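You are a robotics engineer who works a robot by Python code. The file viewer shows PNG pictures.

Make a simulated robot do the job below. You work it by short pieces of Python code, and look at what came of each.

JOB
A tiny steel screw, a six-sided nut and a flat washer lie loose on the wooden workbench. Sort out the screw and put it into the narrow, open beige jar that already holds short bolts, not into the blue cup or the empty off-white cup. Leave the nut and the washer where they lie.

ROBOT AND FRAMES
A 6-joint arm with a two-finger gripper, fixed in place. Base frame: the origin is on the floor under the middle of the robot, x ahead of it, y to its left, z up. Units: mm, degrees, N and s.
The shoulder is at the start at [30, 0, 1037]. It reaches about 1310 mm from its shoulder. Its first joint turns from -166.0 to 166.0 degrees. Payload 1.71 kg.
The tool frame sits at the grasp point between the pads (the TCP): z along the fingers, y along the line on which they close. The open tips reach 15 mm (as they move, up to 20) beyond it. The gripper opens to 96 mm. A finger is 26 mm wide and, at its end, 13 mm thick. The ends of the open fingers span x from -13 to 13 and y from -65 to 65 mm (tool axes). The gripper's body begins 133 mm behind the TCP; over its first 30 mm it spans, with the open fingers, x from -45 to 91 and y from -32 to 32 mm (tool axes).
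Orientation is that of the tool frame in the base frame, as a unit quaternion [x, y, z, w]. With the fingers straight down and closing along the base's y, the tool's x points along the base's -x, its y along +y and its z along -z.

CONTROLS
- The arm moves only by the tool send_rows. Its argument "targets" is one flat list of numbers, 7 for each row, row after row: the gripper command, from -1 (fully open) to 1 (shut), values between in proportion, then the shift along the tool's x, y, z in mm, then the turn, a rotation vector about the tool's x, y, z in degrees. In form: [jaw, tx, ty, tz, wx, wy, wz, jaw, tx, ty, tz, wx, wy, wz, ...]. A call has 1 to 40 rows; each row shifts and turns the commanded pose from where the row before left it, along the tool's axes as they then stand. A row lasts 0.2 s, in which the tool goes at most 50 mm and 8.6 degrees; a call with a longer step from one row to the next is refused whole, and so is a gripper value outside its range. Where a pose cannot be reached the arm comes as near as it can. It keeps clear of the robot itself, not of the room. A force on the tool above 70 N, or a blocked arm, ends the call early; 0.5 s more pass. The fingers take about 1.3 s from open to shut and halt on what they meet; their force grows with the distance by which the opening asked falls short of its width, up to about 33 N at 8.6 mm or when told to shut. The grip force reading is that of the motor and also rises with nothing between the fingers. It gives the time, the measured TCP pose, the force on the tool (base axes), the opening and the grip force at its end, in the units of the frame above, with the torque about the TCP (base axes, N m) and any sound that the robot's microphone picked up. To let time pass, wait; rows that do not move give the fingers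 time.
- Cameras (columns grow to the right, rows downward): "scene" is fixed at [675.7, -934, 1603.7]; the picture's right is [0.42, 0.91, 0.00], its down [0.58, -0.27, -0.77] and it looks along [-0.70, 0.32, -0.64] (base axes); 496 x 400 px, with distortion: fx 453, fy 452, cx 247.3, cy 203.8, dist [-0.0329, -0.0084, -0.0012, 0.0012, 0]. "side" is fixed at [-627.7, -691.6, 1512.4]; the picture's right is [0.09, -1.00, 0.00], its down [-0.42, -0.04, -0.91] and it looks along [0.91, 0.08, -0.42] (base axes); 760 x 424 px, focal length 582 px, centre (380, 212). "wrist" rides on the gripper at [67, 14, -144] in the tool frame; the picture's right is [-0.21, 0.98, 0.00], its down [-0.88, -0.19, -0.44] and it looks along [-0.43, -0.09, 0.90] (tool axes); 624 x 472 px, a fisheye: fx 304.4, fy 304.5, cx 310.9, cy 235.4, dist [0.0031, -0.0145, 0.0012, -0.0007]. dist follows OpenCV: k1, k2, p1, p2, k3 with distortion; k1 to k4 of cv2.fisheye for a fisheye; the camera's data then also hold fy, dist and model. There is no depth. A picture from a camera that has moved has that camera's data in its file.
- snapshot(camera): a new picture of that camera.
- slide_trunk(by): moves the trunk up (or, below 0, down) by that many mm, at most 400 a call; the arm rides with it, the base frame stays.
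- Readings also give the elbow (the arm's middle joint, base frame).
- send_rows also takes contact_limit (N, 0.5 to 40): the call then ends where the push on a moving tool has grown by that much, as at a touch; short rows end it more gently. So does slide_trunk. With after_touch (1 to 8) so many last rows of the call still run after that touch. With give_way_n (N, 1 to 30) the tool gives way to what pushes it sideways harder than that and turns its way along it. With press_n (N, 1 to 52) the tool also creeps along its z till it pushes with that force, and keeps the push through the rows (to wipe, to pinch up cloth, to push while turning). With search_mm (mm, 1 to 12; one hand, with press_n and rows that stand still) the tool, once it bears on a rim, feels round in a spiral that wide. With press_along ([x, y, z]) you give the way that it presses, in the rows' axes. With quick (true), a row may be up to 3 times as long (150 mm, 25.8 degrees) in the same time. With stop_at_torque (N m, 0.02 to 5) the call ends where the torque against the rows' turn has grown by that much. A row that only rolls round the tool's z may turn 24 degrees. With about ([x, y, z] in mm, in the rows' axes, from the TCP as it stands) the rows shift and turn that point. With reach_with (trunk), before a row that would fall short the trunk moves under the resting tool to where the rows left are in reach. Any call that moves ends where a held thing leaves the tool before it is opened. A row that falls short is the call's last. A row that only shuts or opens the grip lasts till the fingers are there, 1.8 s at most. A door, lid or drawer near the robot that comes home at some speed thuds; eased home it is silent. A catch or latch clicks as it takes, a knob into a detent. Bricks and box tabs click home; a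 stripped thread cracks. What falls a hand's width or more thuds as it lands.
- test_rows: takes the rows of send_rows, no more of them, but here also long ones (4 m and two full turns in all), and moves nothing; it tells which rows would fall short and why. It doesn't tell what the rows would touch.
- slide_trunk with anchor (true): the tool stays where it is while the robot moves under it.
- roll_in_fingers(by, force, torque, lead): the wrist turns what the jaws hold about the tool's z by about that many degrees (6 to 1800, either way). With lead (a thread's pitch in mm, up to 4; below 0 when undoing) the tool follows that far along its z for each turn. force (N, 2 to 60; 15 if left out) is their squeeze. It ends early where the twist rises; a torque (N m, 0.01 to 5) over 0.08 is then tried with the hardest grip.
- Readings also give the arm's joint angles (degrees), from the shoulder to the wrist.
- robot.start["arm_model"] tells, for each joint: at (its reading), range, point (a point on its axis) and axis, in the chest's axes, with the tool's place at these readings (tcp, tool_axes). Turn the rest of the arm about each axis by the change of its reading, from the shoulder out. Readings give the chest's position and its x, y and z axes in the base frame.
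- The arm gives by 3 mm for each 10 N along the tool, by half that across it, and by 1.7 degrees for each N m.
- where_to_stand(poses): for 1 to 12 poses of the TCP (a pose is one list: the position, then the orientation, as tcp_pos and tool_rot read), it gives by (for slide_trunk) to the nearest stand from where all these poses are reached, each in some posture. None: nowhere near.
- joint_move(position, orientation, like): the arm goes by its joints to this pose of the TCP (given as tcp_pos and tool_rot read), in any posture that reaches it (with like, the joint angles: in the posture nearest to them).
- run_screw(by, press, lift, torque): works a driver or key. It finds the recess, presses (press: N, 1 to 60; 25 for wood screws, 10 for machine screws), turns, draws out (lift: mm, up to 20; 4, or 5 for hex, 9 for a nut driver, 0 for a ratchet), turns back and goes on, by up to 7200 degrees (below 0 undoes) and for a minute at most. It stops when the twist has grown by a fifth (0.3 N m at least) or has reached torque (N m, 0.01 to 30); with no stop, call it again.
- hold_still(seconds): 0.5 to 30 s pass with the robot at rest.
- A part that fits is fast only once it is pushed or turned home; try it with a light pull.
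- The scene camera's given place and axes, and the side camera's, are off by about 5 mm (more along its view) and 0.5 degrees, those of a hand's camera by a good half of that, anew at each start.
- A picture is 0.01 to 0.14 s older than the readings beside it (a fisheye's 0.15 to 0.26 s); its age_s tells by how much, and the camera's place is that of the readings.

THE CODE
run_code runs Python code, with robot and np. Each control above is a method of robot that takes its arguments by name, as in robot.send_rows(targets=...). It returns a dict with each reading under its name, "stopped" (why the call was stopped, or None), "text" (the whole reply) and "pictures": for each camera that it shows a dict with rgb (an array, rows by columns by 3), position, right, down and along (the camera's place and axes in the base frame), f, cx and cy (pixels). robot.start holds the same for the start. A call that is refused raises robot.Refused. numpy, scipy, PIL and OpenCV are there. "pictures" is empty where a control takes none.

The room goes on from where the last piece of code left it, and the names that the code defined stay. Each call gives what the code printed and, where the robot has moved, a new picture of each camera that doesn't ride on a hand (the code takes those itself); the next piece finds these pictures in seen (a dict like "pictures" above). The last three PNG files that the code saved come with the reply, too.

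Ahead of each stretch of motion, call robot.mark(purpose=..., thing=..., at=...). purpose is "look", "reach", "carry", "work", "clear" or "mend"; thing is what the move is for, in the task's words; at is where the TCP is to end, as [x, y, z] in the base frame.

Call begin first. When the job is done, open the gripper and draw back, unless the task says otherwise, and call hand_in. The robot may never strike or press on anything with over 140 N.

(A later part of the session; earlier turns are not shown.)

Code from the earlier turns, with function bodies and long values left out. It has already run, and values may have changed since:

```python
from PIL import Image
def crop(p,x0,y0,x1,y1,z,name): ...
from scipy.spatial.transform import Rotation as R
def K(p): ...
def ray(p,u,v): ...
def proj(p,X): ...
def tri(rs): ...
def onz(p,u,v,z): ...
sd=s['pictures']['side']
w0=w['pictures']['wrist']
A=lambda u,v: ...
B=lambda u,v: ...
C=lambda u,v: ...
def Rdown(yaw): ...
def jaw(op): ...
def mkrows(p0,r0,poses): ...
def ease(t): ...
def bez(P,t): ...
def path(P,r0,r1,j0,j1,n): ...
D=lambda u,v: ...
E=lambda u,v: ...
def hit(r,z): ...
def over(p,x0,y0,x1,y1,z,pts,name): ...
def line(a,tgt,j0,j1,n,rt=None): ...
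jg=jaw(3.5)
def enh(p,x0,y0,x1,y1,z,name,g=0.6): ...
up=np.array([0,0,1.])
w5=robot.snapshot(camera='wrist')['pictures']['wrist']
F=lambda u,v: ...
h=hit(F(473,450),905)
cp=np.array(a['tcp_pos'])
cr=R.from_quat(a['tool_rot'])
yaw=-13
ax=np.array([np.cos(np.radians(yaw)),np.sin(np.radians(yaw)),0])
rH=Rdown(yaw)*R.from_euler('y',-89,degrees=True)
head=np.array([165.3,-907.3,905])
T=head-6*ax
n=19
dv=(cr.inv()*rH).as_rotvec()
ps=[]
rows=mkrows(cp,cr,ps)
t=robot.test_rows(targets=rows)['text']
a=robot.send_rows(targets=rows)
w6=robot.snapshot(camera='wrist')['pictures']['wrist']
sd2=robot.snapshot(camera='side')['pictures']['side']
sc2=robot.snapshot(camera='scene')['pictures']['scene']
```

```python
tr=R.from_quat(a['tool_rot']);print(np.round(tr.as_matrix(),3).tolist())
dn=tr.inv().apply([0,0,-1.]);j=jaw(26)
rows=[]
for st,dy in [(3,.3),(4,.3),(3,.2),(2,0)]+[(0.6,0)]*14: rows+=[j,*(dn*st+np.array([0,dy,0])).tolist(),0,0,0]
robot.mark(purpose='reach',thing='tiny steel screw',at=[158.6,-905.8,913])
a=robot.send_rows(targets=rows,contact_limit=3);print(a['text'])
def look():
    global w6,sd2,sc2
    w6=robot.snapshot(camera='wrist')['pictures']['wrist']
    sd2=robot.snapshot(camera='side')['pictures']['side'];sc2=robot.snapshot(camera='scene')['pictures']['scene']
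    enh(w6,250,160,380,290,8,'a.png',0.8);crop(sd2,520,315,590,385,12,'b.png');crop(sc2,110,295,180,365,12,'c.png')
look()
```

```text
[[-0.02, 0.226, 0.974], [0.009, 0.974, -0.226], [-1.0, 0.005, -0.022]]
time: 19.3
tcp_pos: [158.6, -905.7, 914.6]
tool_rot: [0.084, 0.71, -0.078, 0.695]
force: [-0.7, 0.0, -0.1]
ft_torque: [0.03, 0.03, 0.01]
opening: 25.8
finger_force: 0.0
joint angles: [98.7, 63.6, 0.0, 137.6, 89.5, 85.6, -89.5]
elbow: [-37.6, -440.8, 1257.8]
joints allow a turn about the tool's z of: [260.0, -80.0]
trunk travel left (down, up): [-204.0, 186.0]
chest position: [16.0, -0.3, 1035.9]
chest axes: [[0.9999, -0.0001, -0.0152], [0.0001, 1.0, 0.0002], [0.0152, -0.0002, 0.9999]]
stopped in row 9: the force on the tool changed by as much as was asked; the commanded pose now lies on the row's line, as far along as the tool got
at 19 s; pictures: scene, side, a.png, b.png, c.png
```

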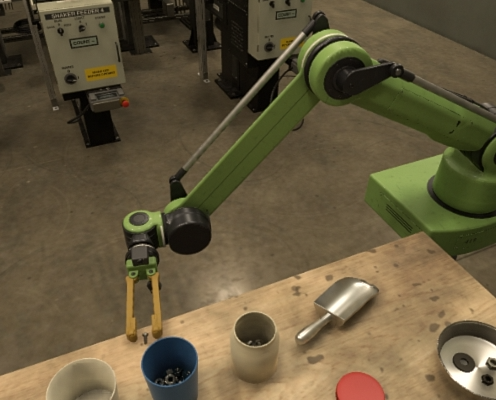

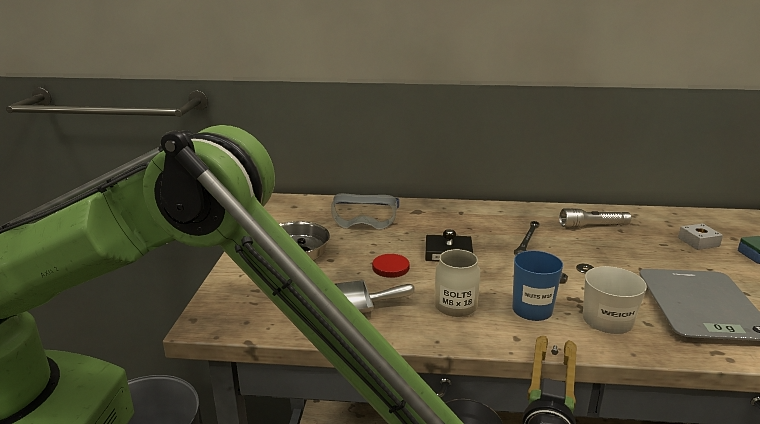

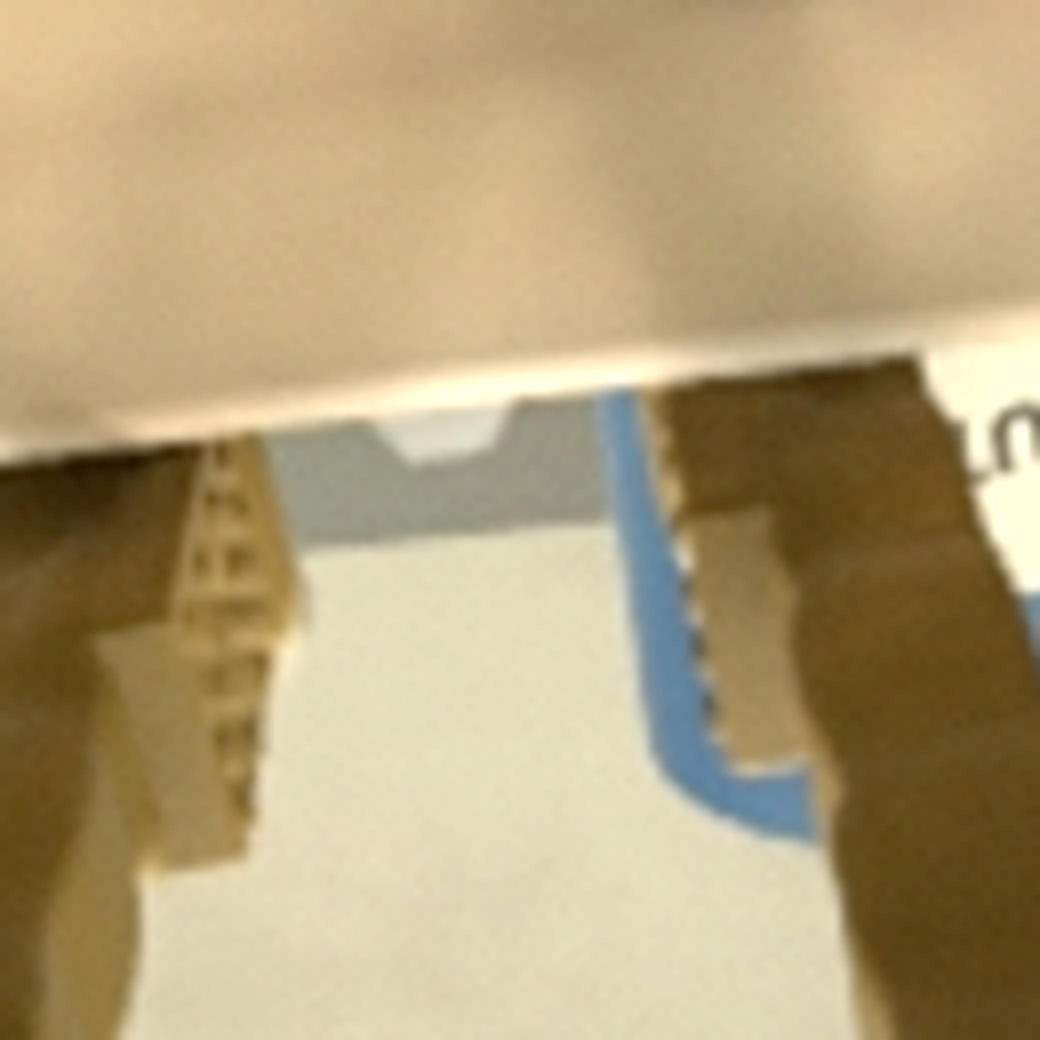

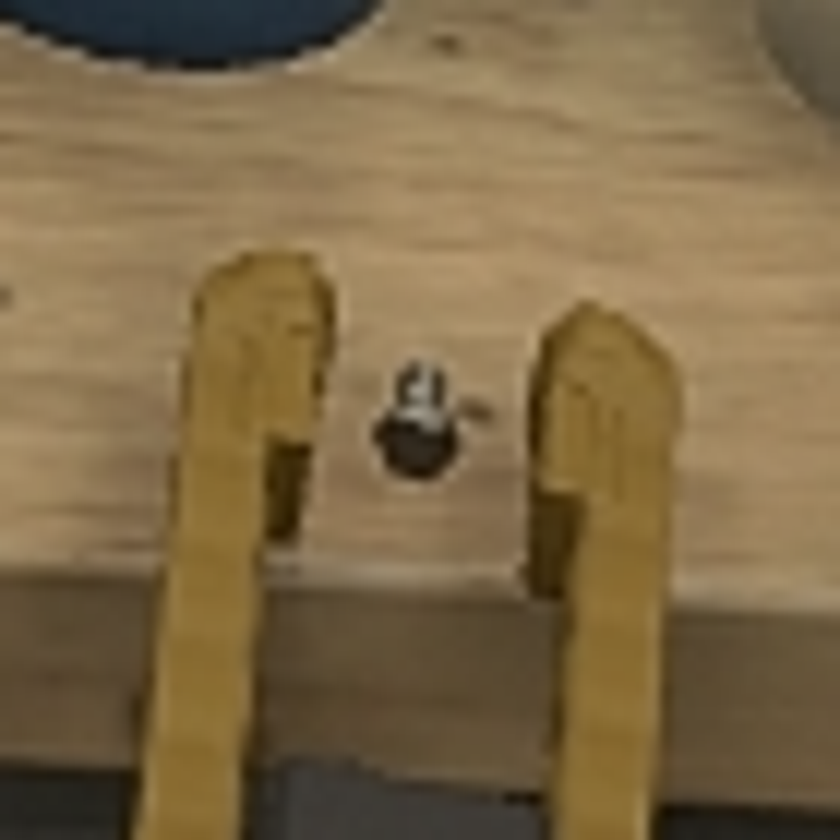

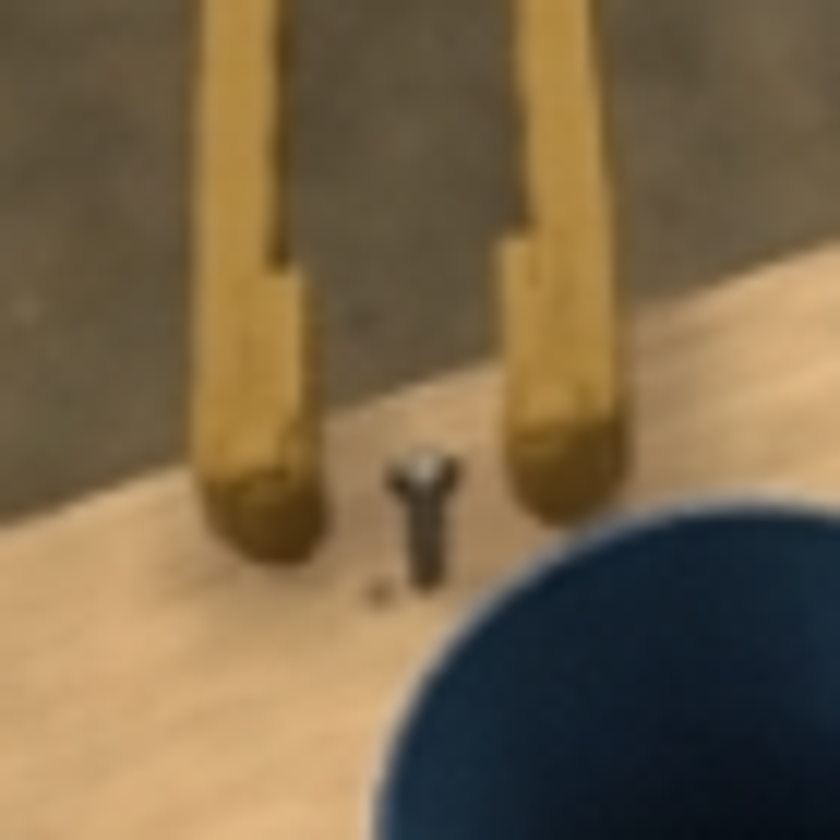

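```python
robot.mark(purpose='reach',thing='tiny steel screw',at=[158.6,-905.7,914])
jg=jaw(6.5)
a=robot.send_rows(targets=[jaw(16),*(dn*0.7).tolist(),0,0,0, jg,0,0,0,0,0,0, jg,0,0,0,0,0,0]);print(a['text'])
look()
```

```text
time: 20.4
tcp_pos: [158.3, -905.8, 913.5]
tool_rot: [0.082, 0.708, -0.079, 0.697]
force: [-0.1, -0.1, 1.9]
mean force: [-0.04, -0.48, 2.93]
ft_torque: [-0.03, -0.04, -0.01]
opening: 7.9
finger_force: 3.7
joint angles: [98.7, 63.8, 0.0, 137.7, 90.0, 85.6, -89.7]
elbow: [-36.9, -440.6, 1259.7]
joints allow a turn about the tool's z of: [260.0, -80.0]
trunk travel left (down, up): [-204.0, 186.0]
chest position: [16.0, -0.2, 1035.9]
chest axes: [[0.9999, -0.0001, -0.0152], [0.0001, 1.0, 0.0001], [0.0152, -0.0001, 0.9999]]
at 20 s; pictures: scene, side, a.png, b.png, c.png
```

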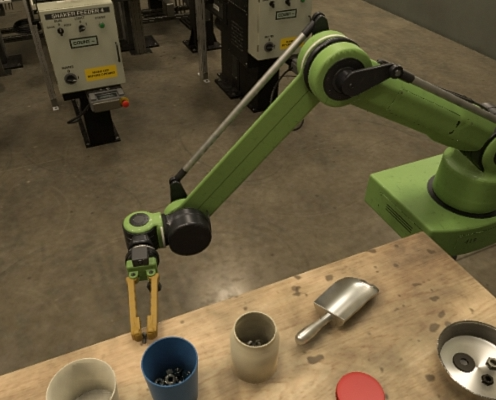

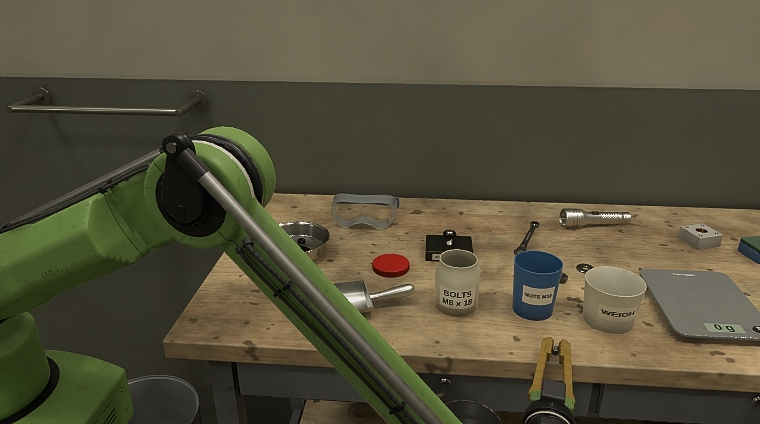

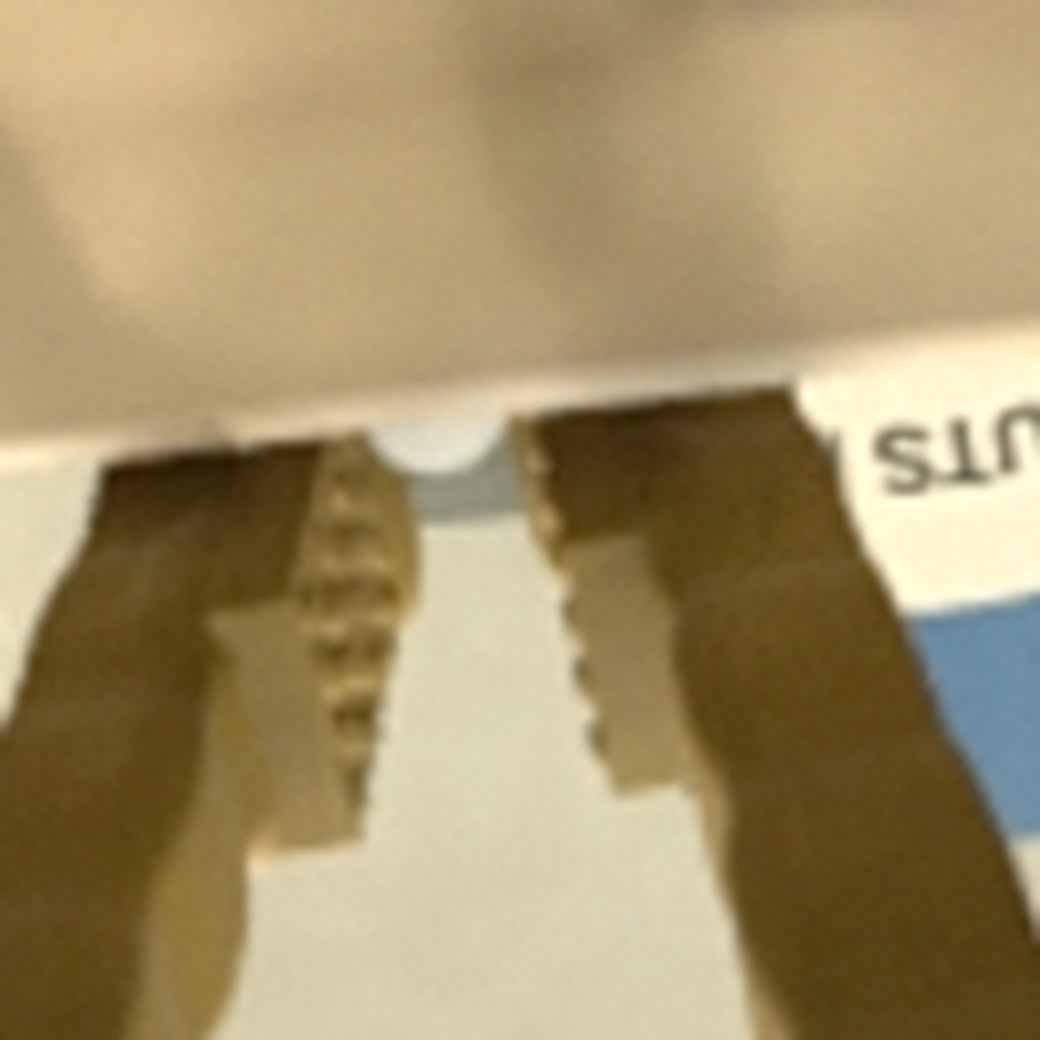

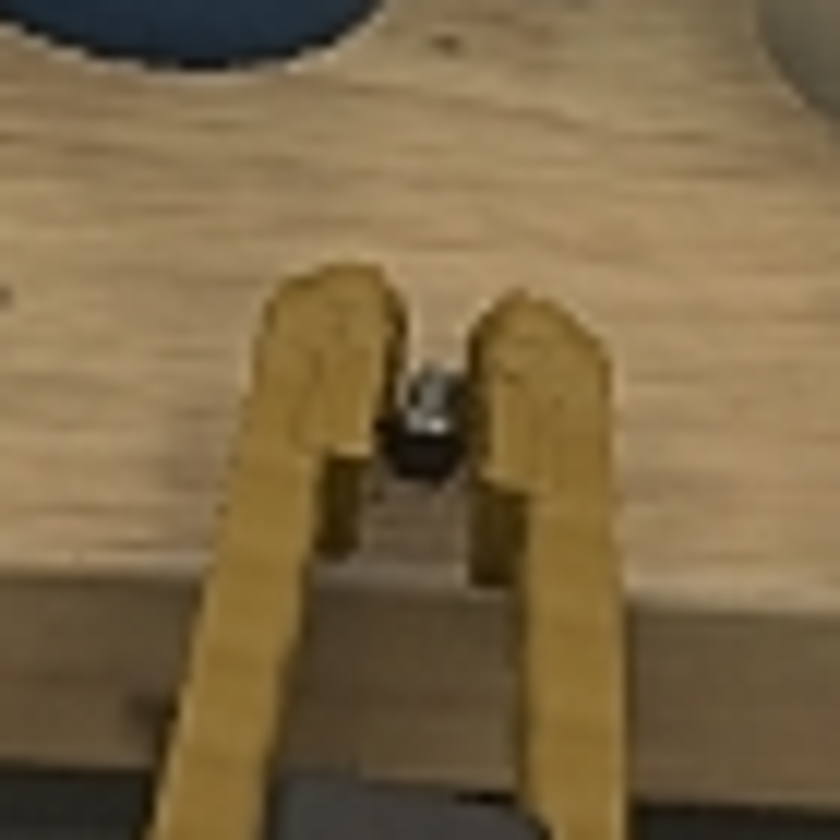

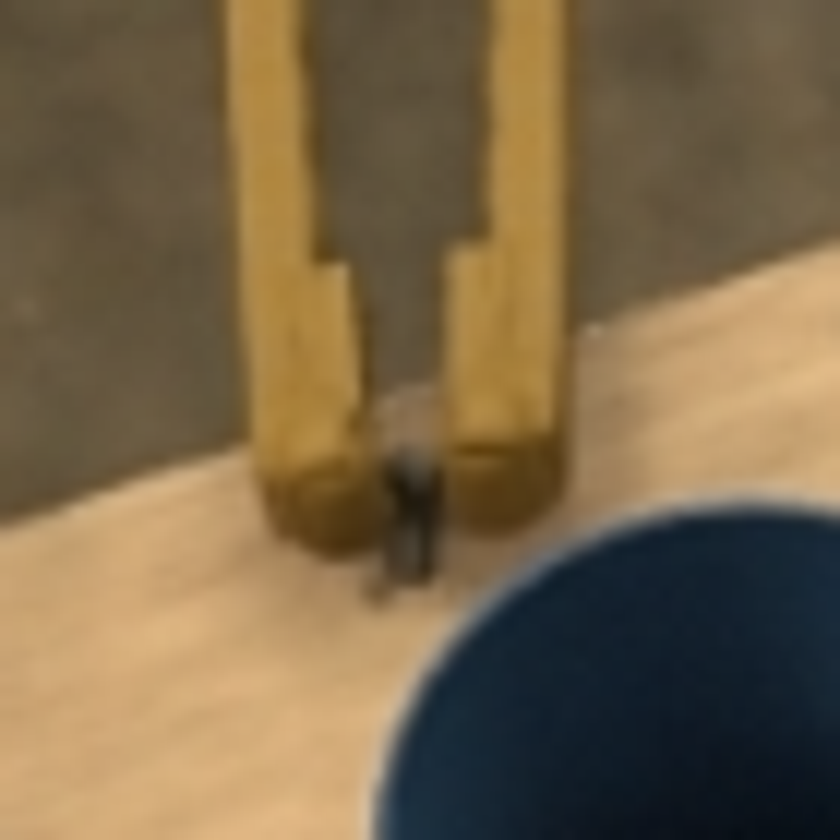

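```python
robot.mark(purpose='carry',thing='tiny steel screw',at=[162,-906.5,928])
tr=R.from_quat(a['tool_rot'])
rows=[]
for dz,dx in [(1.5,0),(3,0),(4,1),(4,2),(2.5,1)]: rows+=[jg,*tr.inv().apply(dz*up+dx*ax).tolist(),0,0,0]
a=robot.send_rows(targets=rows);print(a['text'])
look()
```

```text
time: 21.9
tcp_pos: [162.2, -906.8, 928.3]
tool_rot: [0.082, 0.709, -0.079, 0.696]
force: [0.8, -0.6, 0.2]
ft_torque: [0.03, -0.04, 0.0]
opening: 7.9
finger_force: 3.7
joint angles: [98.5, 62.6, 0.0, 136.7, 89.9, 85.3, -89.6]
elbow: [-35.5, -439.0, 1264.9]
joints allow a turn about the tool's z of: [260.0, -80.0]
trunk travel left (down, up): [-204.0, 186.0]
chest position: [16.0, -0.3, 1035.9]
chest axes: [[0.9999, 0.0, -0.0152], [0.0, 1.0, 0.0002], [0.0152, -0.0002, 0.9999]]
at 22 s; pictures: scene, side, a.png, b.png, c.png
```

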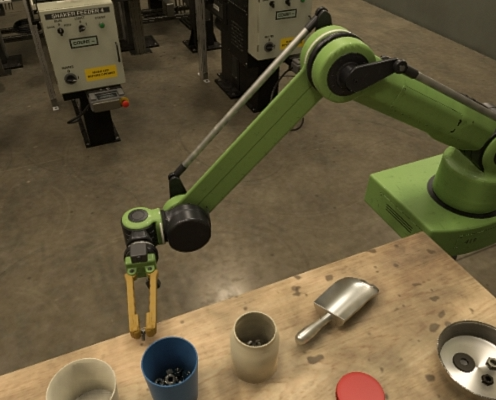

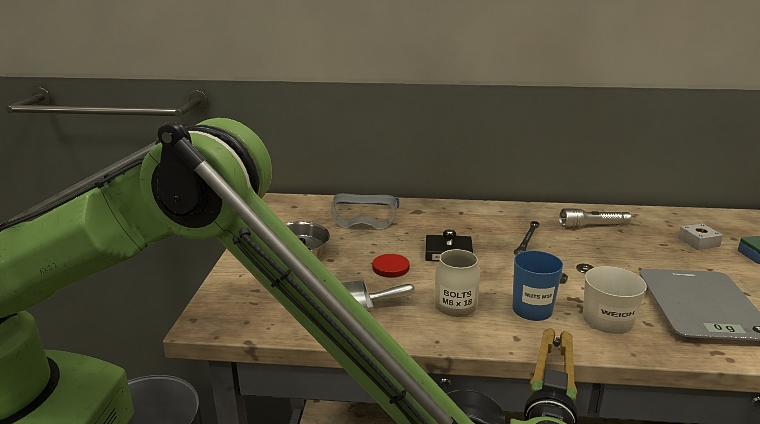

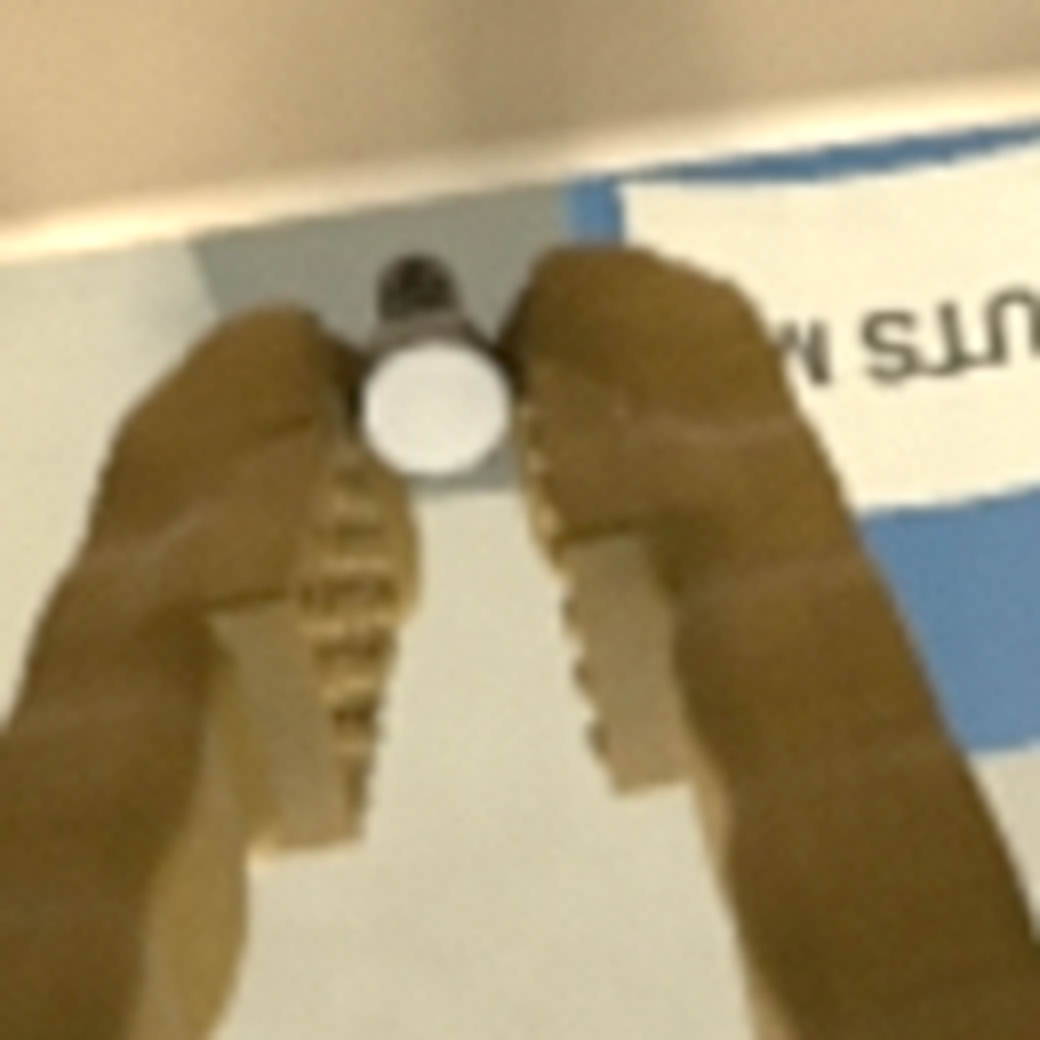

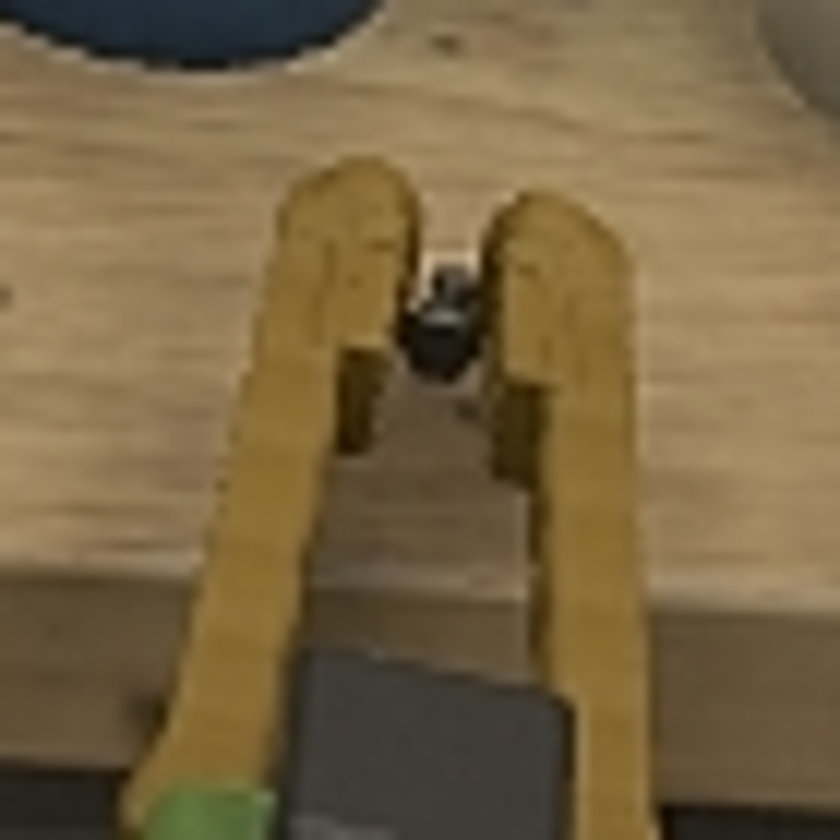

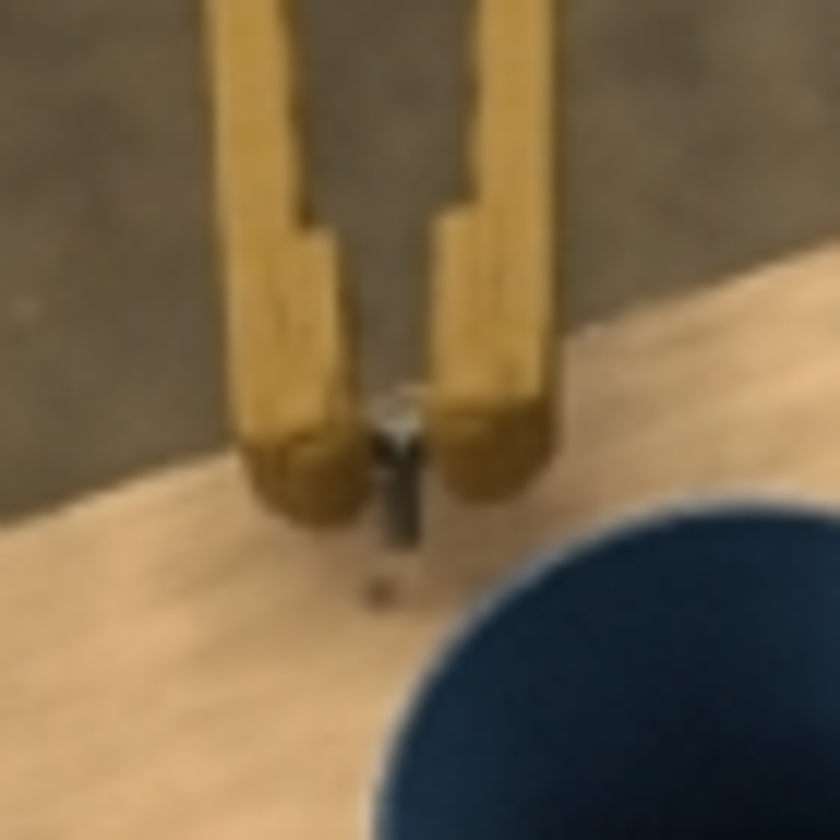

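```python
cp=np.array(a['tcp_pos']);cr=R.from_quat(a['tool_rot'])
J=np.array([296.8,-749.5,1040]);rJ=Rdown(-12)
ps=path([cp,[205,-870,1010],[255,-760,1115],J],cr,rJ,jg,jg,22)
pts=np.array([[x,y,z] for x in(-13,13) for y in(-25,25) for z in(-100,-50,0,24)]+[[x,y,z] for x in(-50,110) for y in(-45,45) for z in(-125,-200)],float)
def cyl(P,c,r,top): 
    dr=np.linalg.norm(P[:,:2]-c,axis=1)-r;dz=P[:,2]-top
    return np.hypot(np.maximum(dr,0),np.maximum(dz,0)).min()
cl=[]
for _,q,rr in ps:
    P=q+rr.apply(pts)
    cl.append([cyl(P,[296,-889],46,1001),cyl(P,[297,-749],41,1001),np.hypot(np.maximum(138-P[:,0],0),np.maximum(P[:,2]-900,0)).min(),np.linalg.norm(q[:2]-[296,-889])])
cl=np.array(cl);print(cl.min(0));assert cl.min()>10
rows=mkrows(cp,cr,ps)
t=robot.test_rows(targets=rows)['text'];print(t);assert 'every row' in t
robot.mark(purpose='carry',thing='tiny steel screw, to the narrow beige jar',at=[296.8,-749.5,985])
a=robot.send_rows(targets=rows);print(a['text'])
w7=robot.snapshot(camera='wrist')['pictures']['wrist']
sd2=robot.snapshot(camera='side')['pictures']['side'];sc2=robot.snapshot(camera='scene')['pictures']['scene']
enh(w7,220,110,410,300,6,'a.png',0.8);crop(sd2,410,190,510,330,7,'b.png');crop(sc2,205,270,305,390,8,'c.png')
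```

```text
[23.6 15.  16.1 94.6]
every row is in reach
time: 26.8
tcp_pos: [298.1, -747.2, 1040.5]
tool_rot: [0.102, 0.995, 0.002, 0.002]
force: [-0.2, 0.0, 0.1]
ft_torque: [-0.01, -0.05, -0.03]
opening: 7.9
finger_force: 3.8
joint angles: [71.8, 31.3, 0.0, 111.1, 1.1, 89.9, -60.0]
elbow: [107.9, -245.9, 1465.1]
joints allow a turn about the tool's z of: [230.0, -110.0]
trunk travel left (down, up): [-204.0, 186.0]
chest position: [16.2, -0.1, 1035.9]
chest axes: [[0.9999, 0.0001, -0.0155], [-0.0001, 1.0, 0.0], [0.0155, 0.0, 0.9999]]
at 27 s; pictures: scene, side, a.png, b.png, c.png
```

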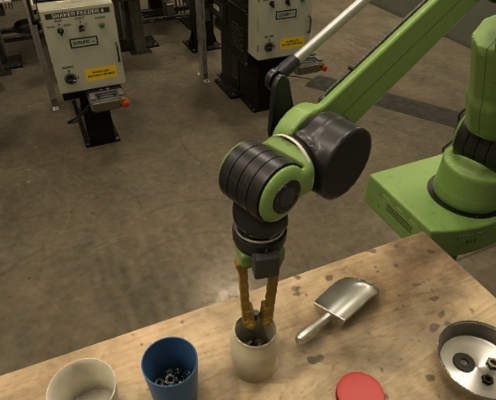

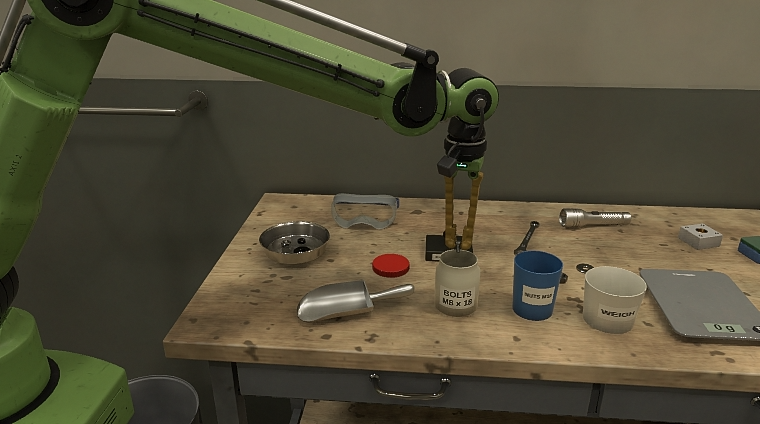

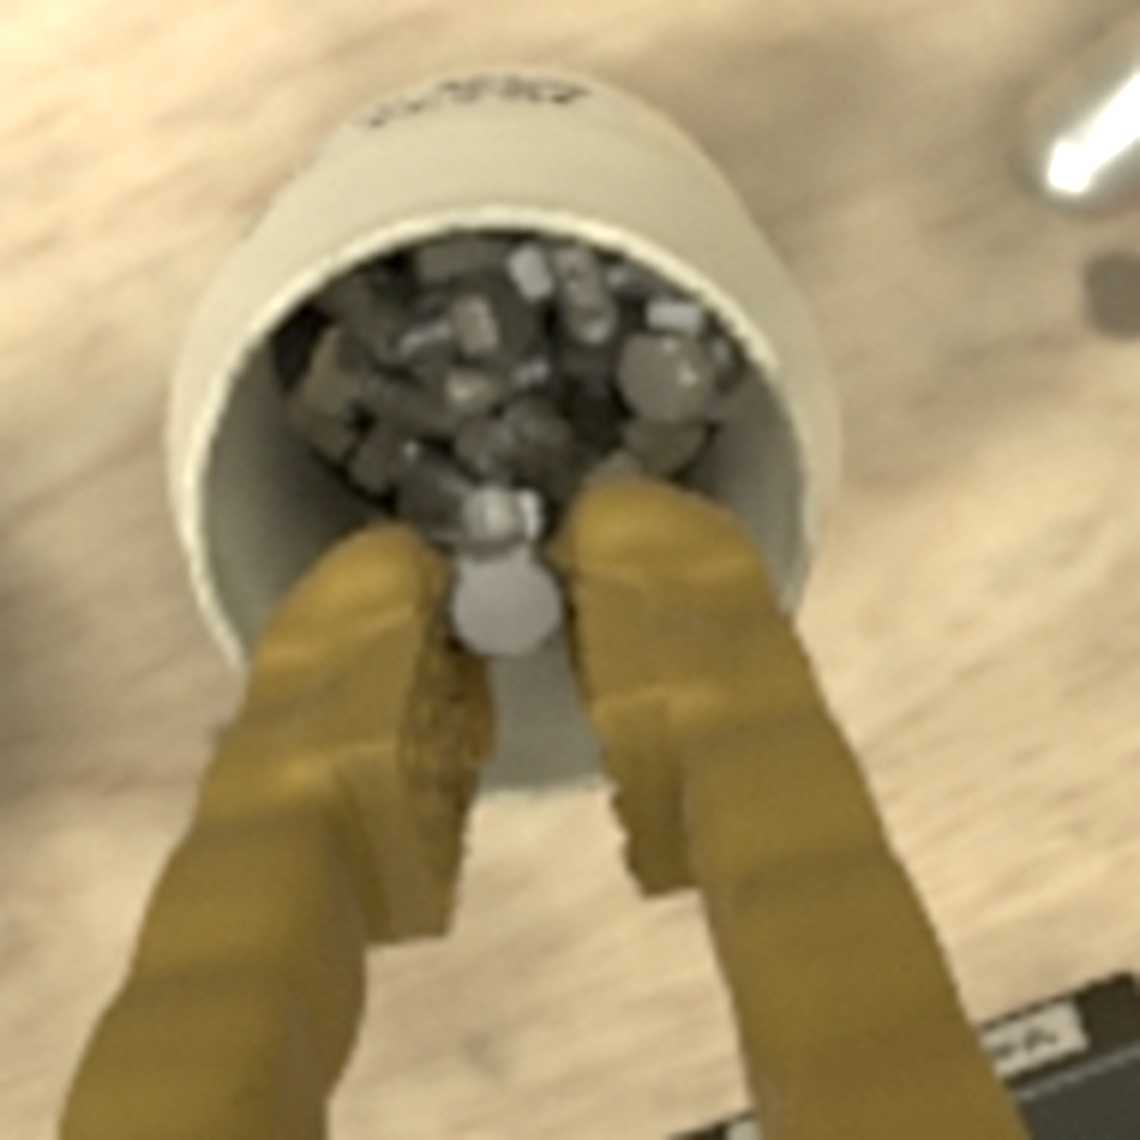

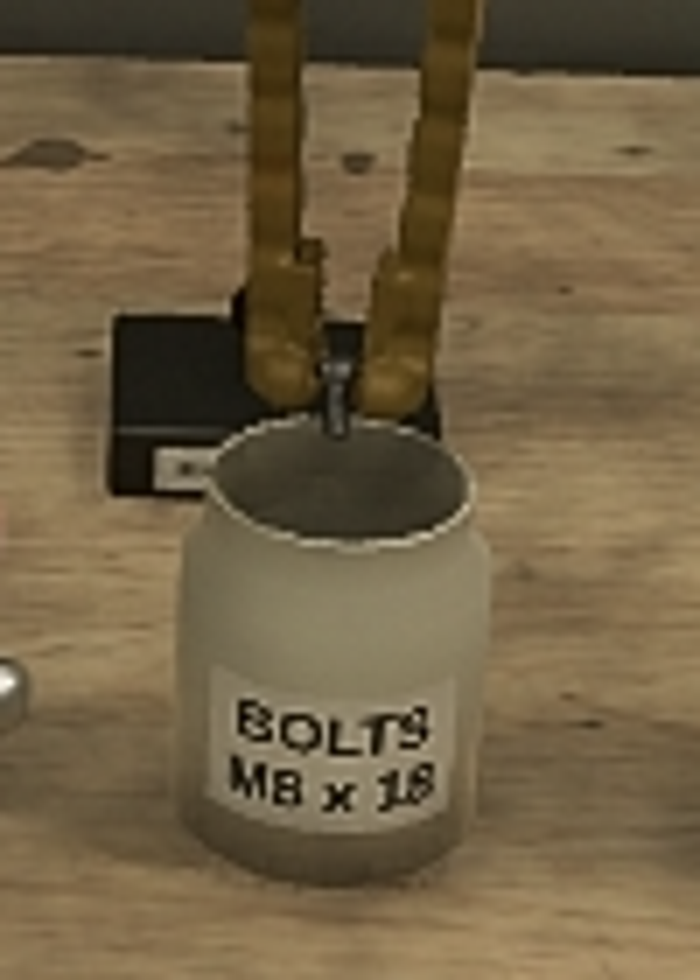

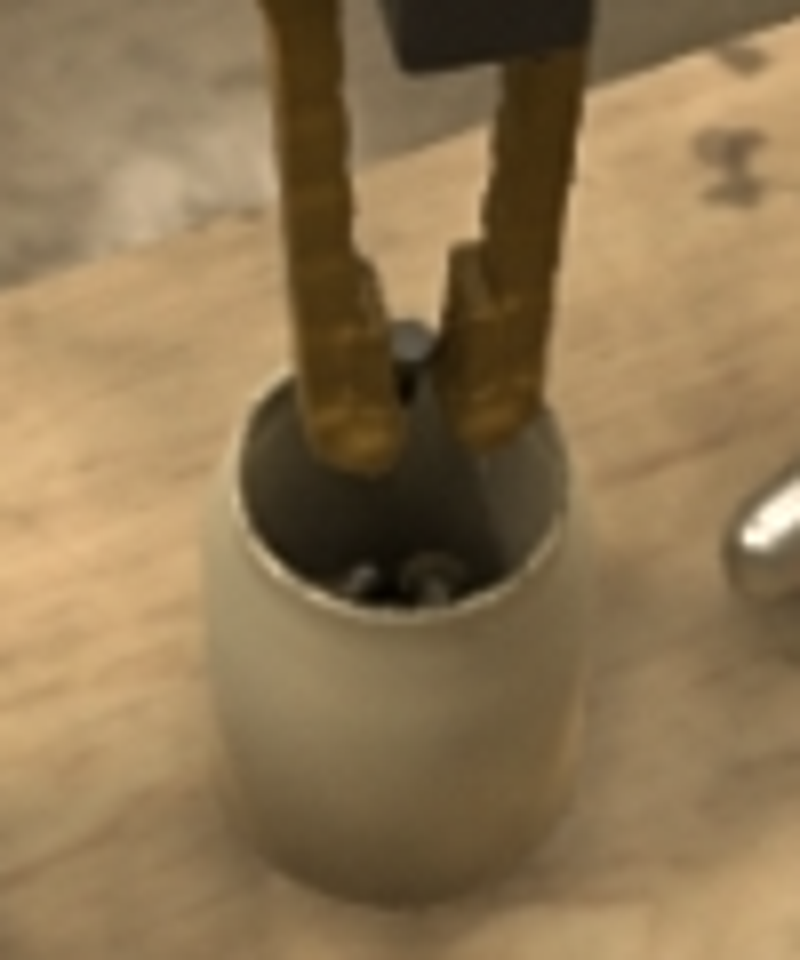

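```python
Gw=lambda u,v:ray(w7,220+u/6-.5,110+v/6-.5)
def circ(P):
    Am=np.c_[2*P[:,:2],np.ones(len(P))];x=np.linalg.lstsq(Am,(P[:,:2]**2).sum(1),rcond=None)[0];r=np.sqrt(x[2]+x[0]**2+x[1]**2)
    return x[:2],r,np.abs(np.linalg.norm(P[:,:2]-x[:2],axis=1)-r).max()
inner=[(245,655),(205,560),(202,470),(240,365),(320,285),(420,240),(520,229),(620,256),(720,325),(785,425),(806,520),(790,600),(520,787),(580,778)]
for z in(996,998,1000,1002): print(z,circ(np.array([hit(Gw(*q),z) for q in inner])))
outer1=[(1093,672),(1105,628),(1135,585),(1170,552),(1205,536),(1218,560),(1208,605),(1180,648),(1145,676),(1110,688)]
for z in(996,998,1000,1002): print(z,circ(np.array([hit(E(*q),z) for q in outer1])))
tp=np.array(a['tcp_pos']);tr=R.from_quat(a['tool_rot'])
def ontool(r,x=0):
    o=tr.inv().apply(r[0]-tp);d=tr.inv().apply(r[1]);return o+d*(x-o[0])/d[0]
for uv in [(246,365),(432,375),(248,250),(445,250),(247,130),(463,130),(247,10),(482,10)]:
    print(ontool(ray(sd2,410+uv[0]/7-.5,190+uv[1]/7-.5)))
print('pile',tri([Gw(665,378),ray(sc2,205+435/8-.5,270+575/8-.5)]),tri([Gw(480,320),ray(sc2,205+360/8-.5,270+580/8-.5)]))
```

```text
996 (array([ 293.1, -751.8]), np.float64(32.72555943619985), np.float64(0.7349042724737558))
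998 (array([ 292.5, -751.5]), np.float64(32.37722990521036), np.float64(0.7270819811246128))
1000 (array([ 291.8, -751.2]), np.float64(32.02890037422172), np.float64(0.7192596897738284))
1002 (array([ 291.2, -750.9]), np.float64(31.680570843237607), np.float64(0.7114373984176474))
996 (array([ 298.4, -744.8]), np.float64(34.443071786865474), np.float64(1.0292808498072006))
998 (array([ 295.2, -747.1]), np.float64(33.84665495936243), np.float64(1.011457804761001))
1000 (array([ 292. , -749.4]), np.float64(33.250238131892615), np.float64(0.993634759751366))
1002 (array([ 288.8, -751.7]), np.float64(32.65382130441686), np.float64(0.975811714736178))
[ 0.  24.9 11. ]
[  0.  -22.4   6.5]
[  0.   26.  -21.5]
[  0.  -23.2 -28.7]
[  0.   28.  -54.5]
[  0.  -25.3 -61.8]
[  0.   29.6 -86.7]
[  0.  -27.5 -93.9]
pile (array([ 295.1, -734.5,  952.7]), [4.0, 4.0]) (array([ 282.1, -750.4,  942.5]), [0.5, 0.5])
at 27 s; pictures: none, as the robot has not moved
```

```python
T=np.array([294.5,-749.3,984])
rows=mkrows(tp,tr,path([tp,[T[0],T[1],1025],[T[0],T[1],1005],T],tr,tr,jg,jg,10))
robot.mark(purpose='carry',thing='tiny steel screw, into the narrow beige jar',at=T.tolist())
a=robot.send_rows(targets=rows,contact_limit=3.5);print(a['text'])
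def look2():
    global w8,sd2,sc2
    w8=robot.snapshot(camera='wrist')['pictures']['wrist']
    sd2=robot.snapshot(camera='side')['pictures']['side'];sc2=robot.snapshot(camera='scene')['pictures']['scene']
    enh(w8,220,140,410,330,6,'a.png',0.6);crop(sd2,410,190,510,330,7,'b.png');crop(sc2,205,270,305,390,8,'c.png')
look2()
```

```text
time: 29.9
tcp_pos: [294.3, -751.0, 985.0]
tool_rot: [0.102, 0.995, 0.002, 0.002]
force: [-0.4, 0.1, -0.3]
ft_torque: [0.01, -0.01, 0.03]
opening: 7.9
finger_force: 3.9
joint angles: [72.0, 34.1, 0.0, 116.9, 1.1, 89.9, -60.3]
elbow: [116.9, -267.5, 1448.1]
joints allow a turn about the tool's z of: [230.0, -110.0]
trunk travel left (down, up): [-204.0, 186.0]
chest position: [16.3, -0.2, 1035.9]
chest axes: [[0.9999, 0.0, -0.0155], [0.0, 1.0, 0.0001], [0.0155, -0.0001, 0.9999]]
at 30 s; pictures: scene, side, a.png, b.png, c.png
```

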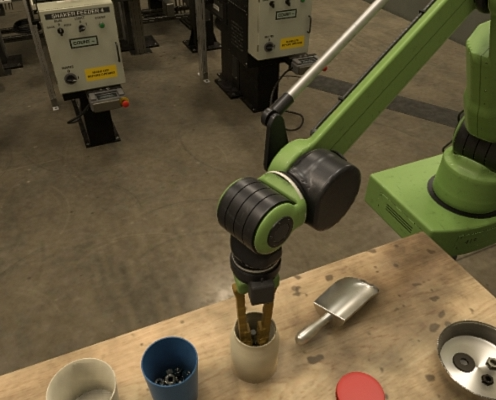

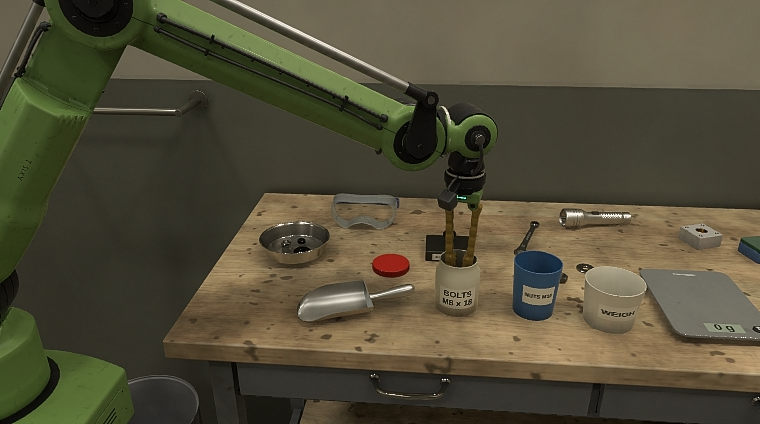

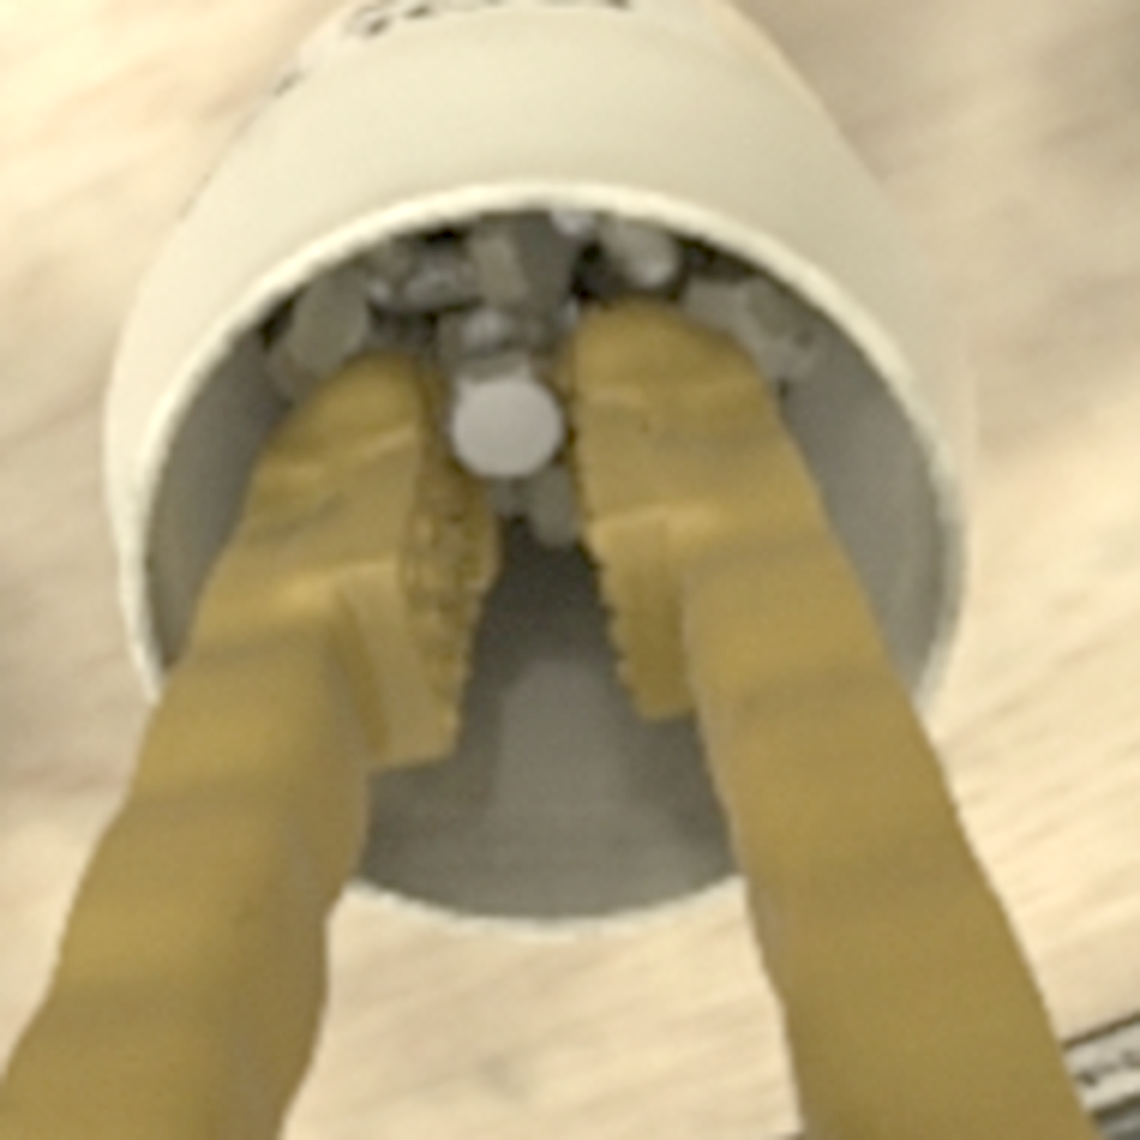

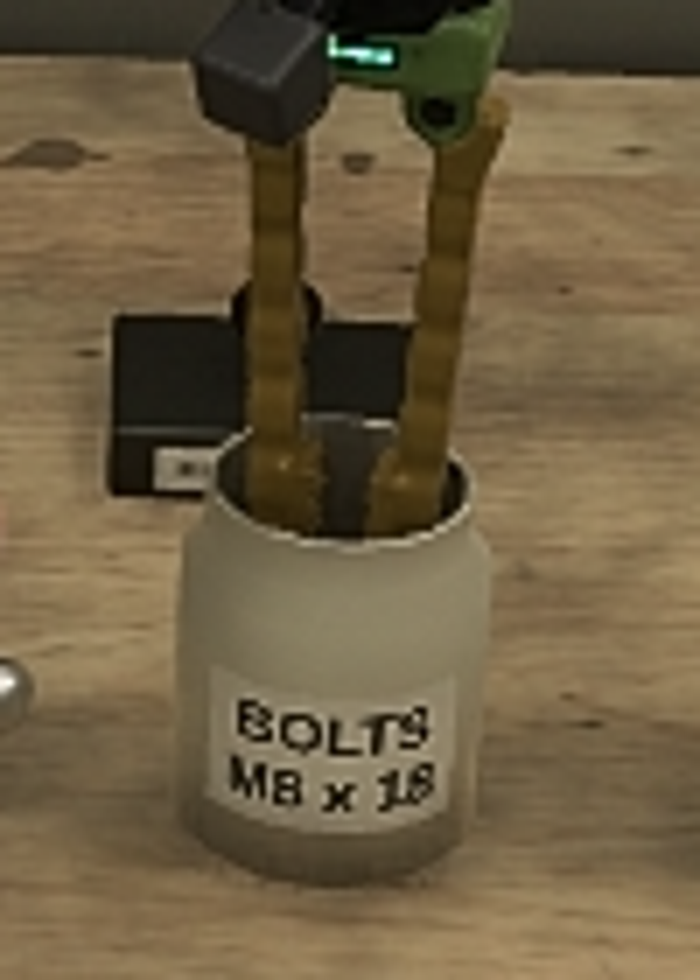

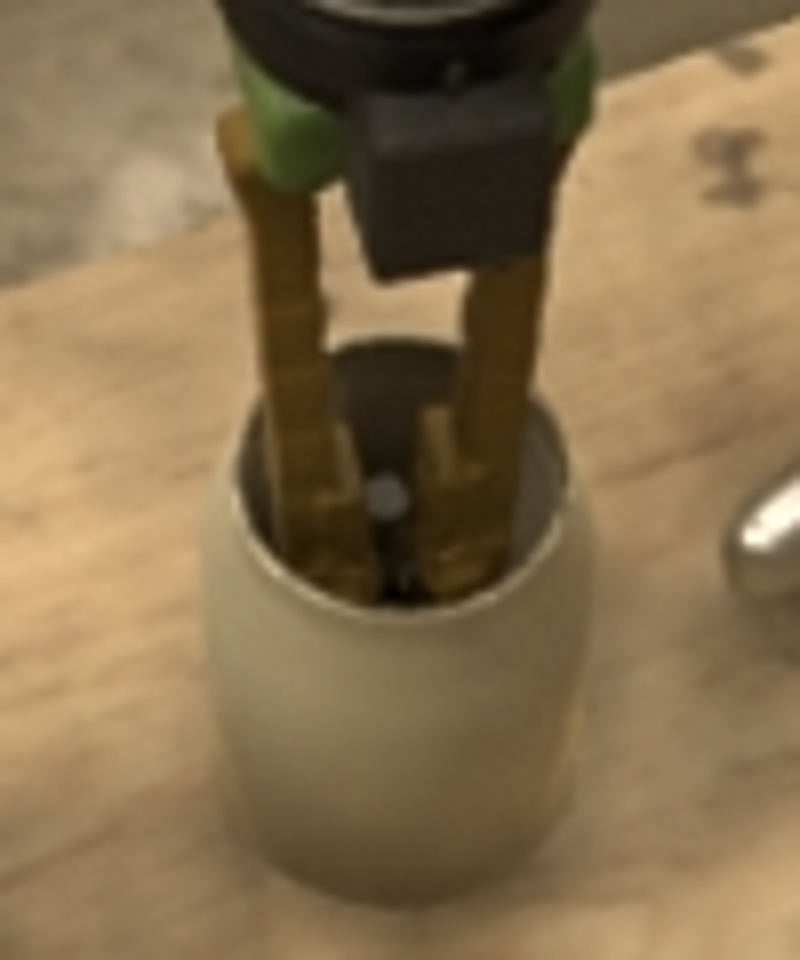

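```python
jo=jaw(14)
robot.mark(purpose='clear',thing='tiny steel screw',at=a['tcp_pos'])
a=robot.send_rows(targets=[jo,0,0,0,0,0,0]*2);print(a['text'])
look2()
```

```text
time: 30.6
tcp_pos: [294.3, -751.3, 984.6]
tool_rot: [0.103, 0.995, 0.003, 0.001]
force: [-0.1, -1.2, 0.3]
mean force: [0.16, -0.02, 0.06]
ft_torque: [0.03, 0.03, -0.01]
opening: 14.4
finger_force: 0.1
joint angles: [72.0, 34.2, 0.0, 116.9, 1.1, 89.9, -60.3]
elbow: [115.8, -267.1, 1447.9]
joints allow a turn about the tool's z of: [230.0, -110.0]
trunk travel left (down, up): [-204.0, 186.0]
chest position: [16.3, -0.2, 1035.9]
chest axes: [[0.9999, 0.0, -0.0156], [0.0, 1.0, 0.0001], [0.0156, -0.0001, 0.9999]]
at 31 s; pictures: scene, side, a.png, b.png, c.png
```

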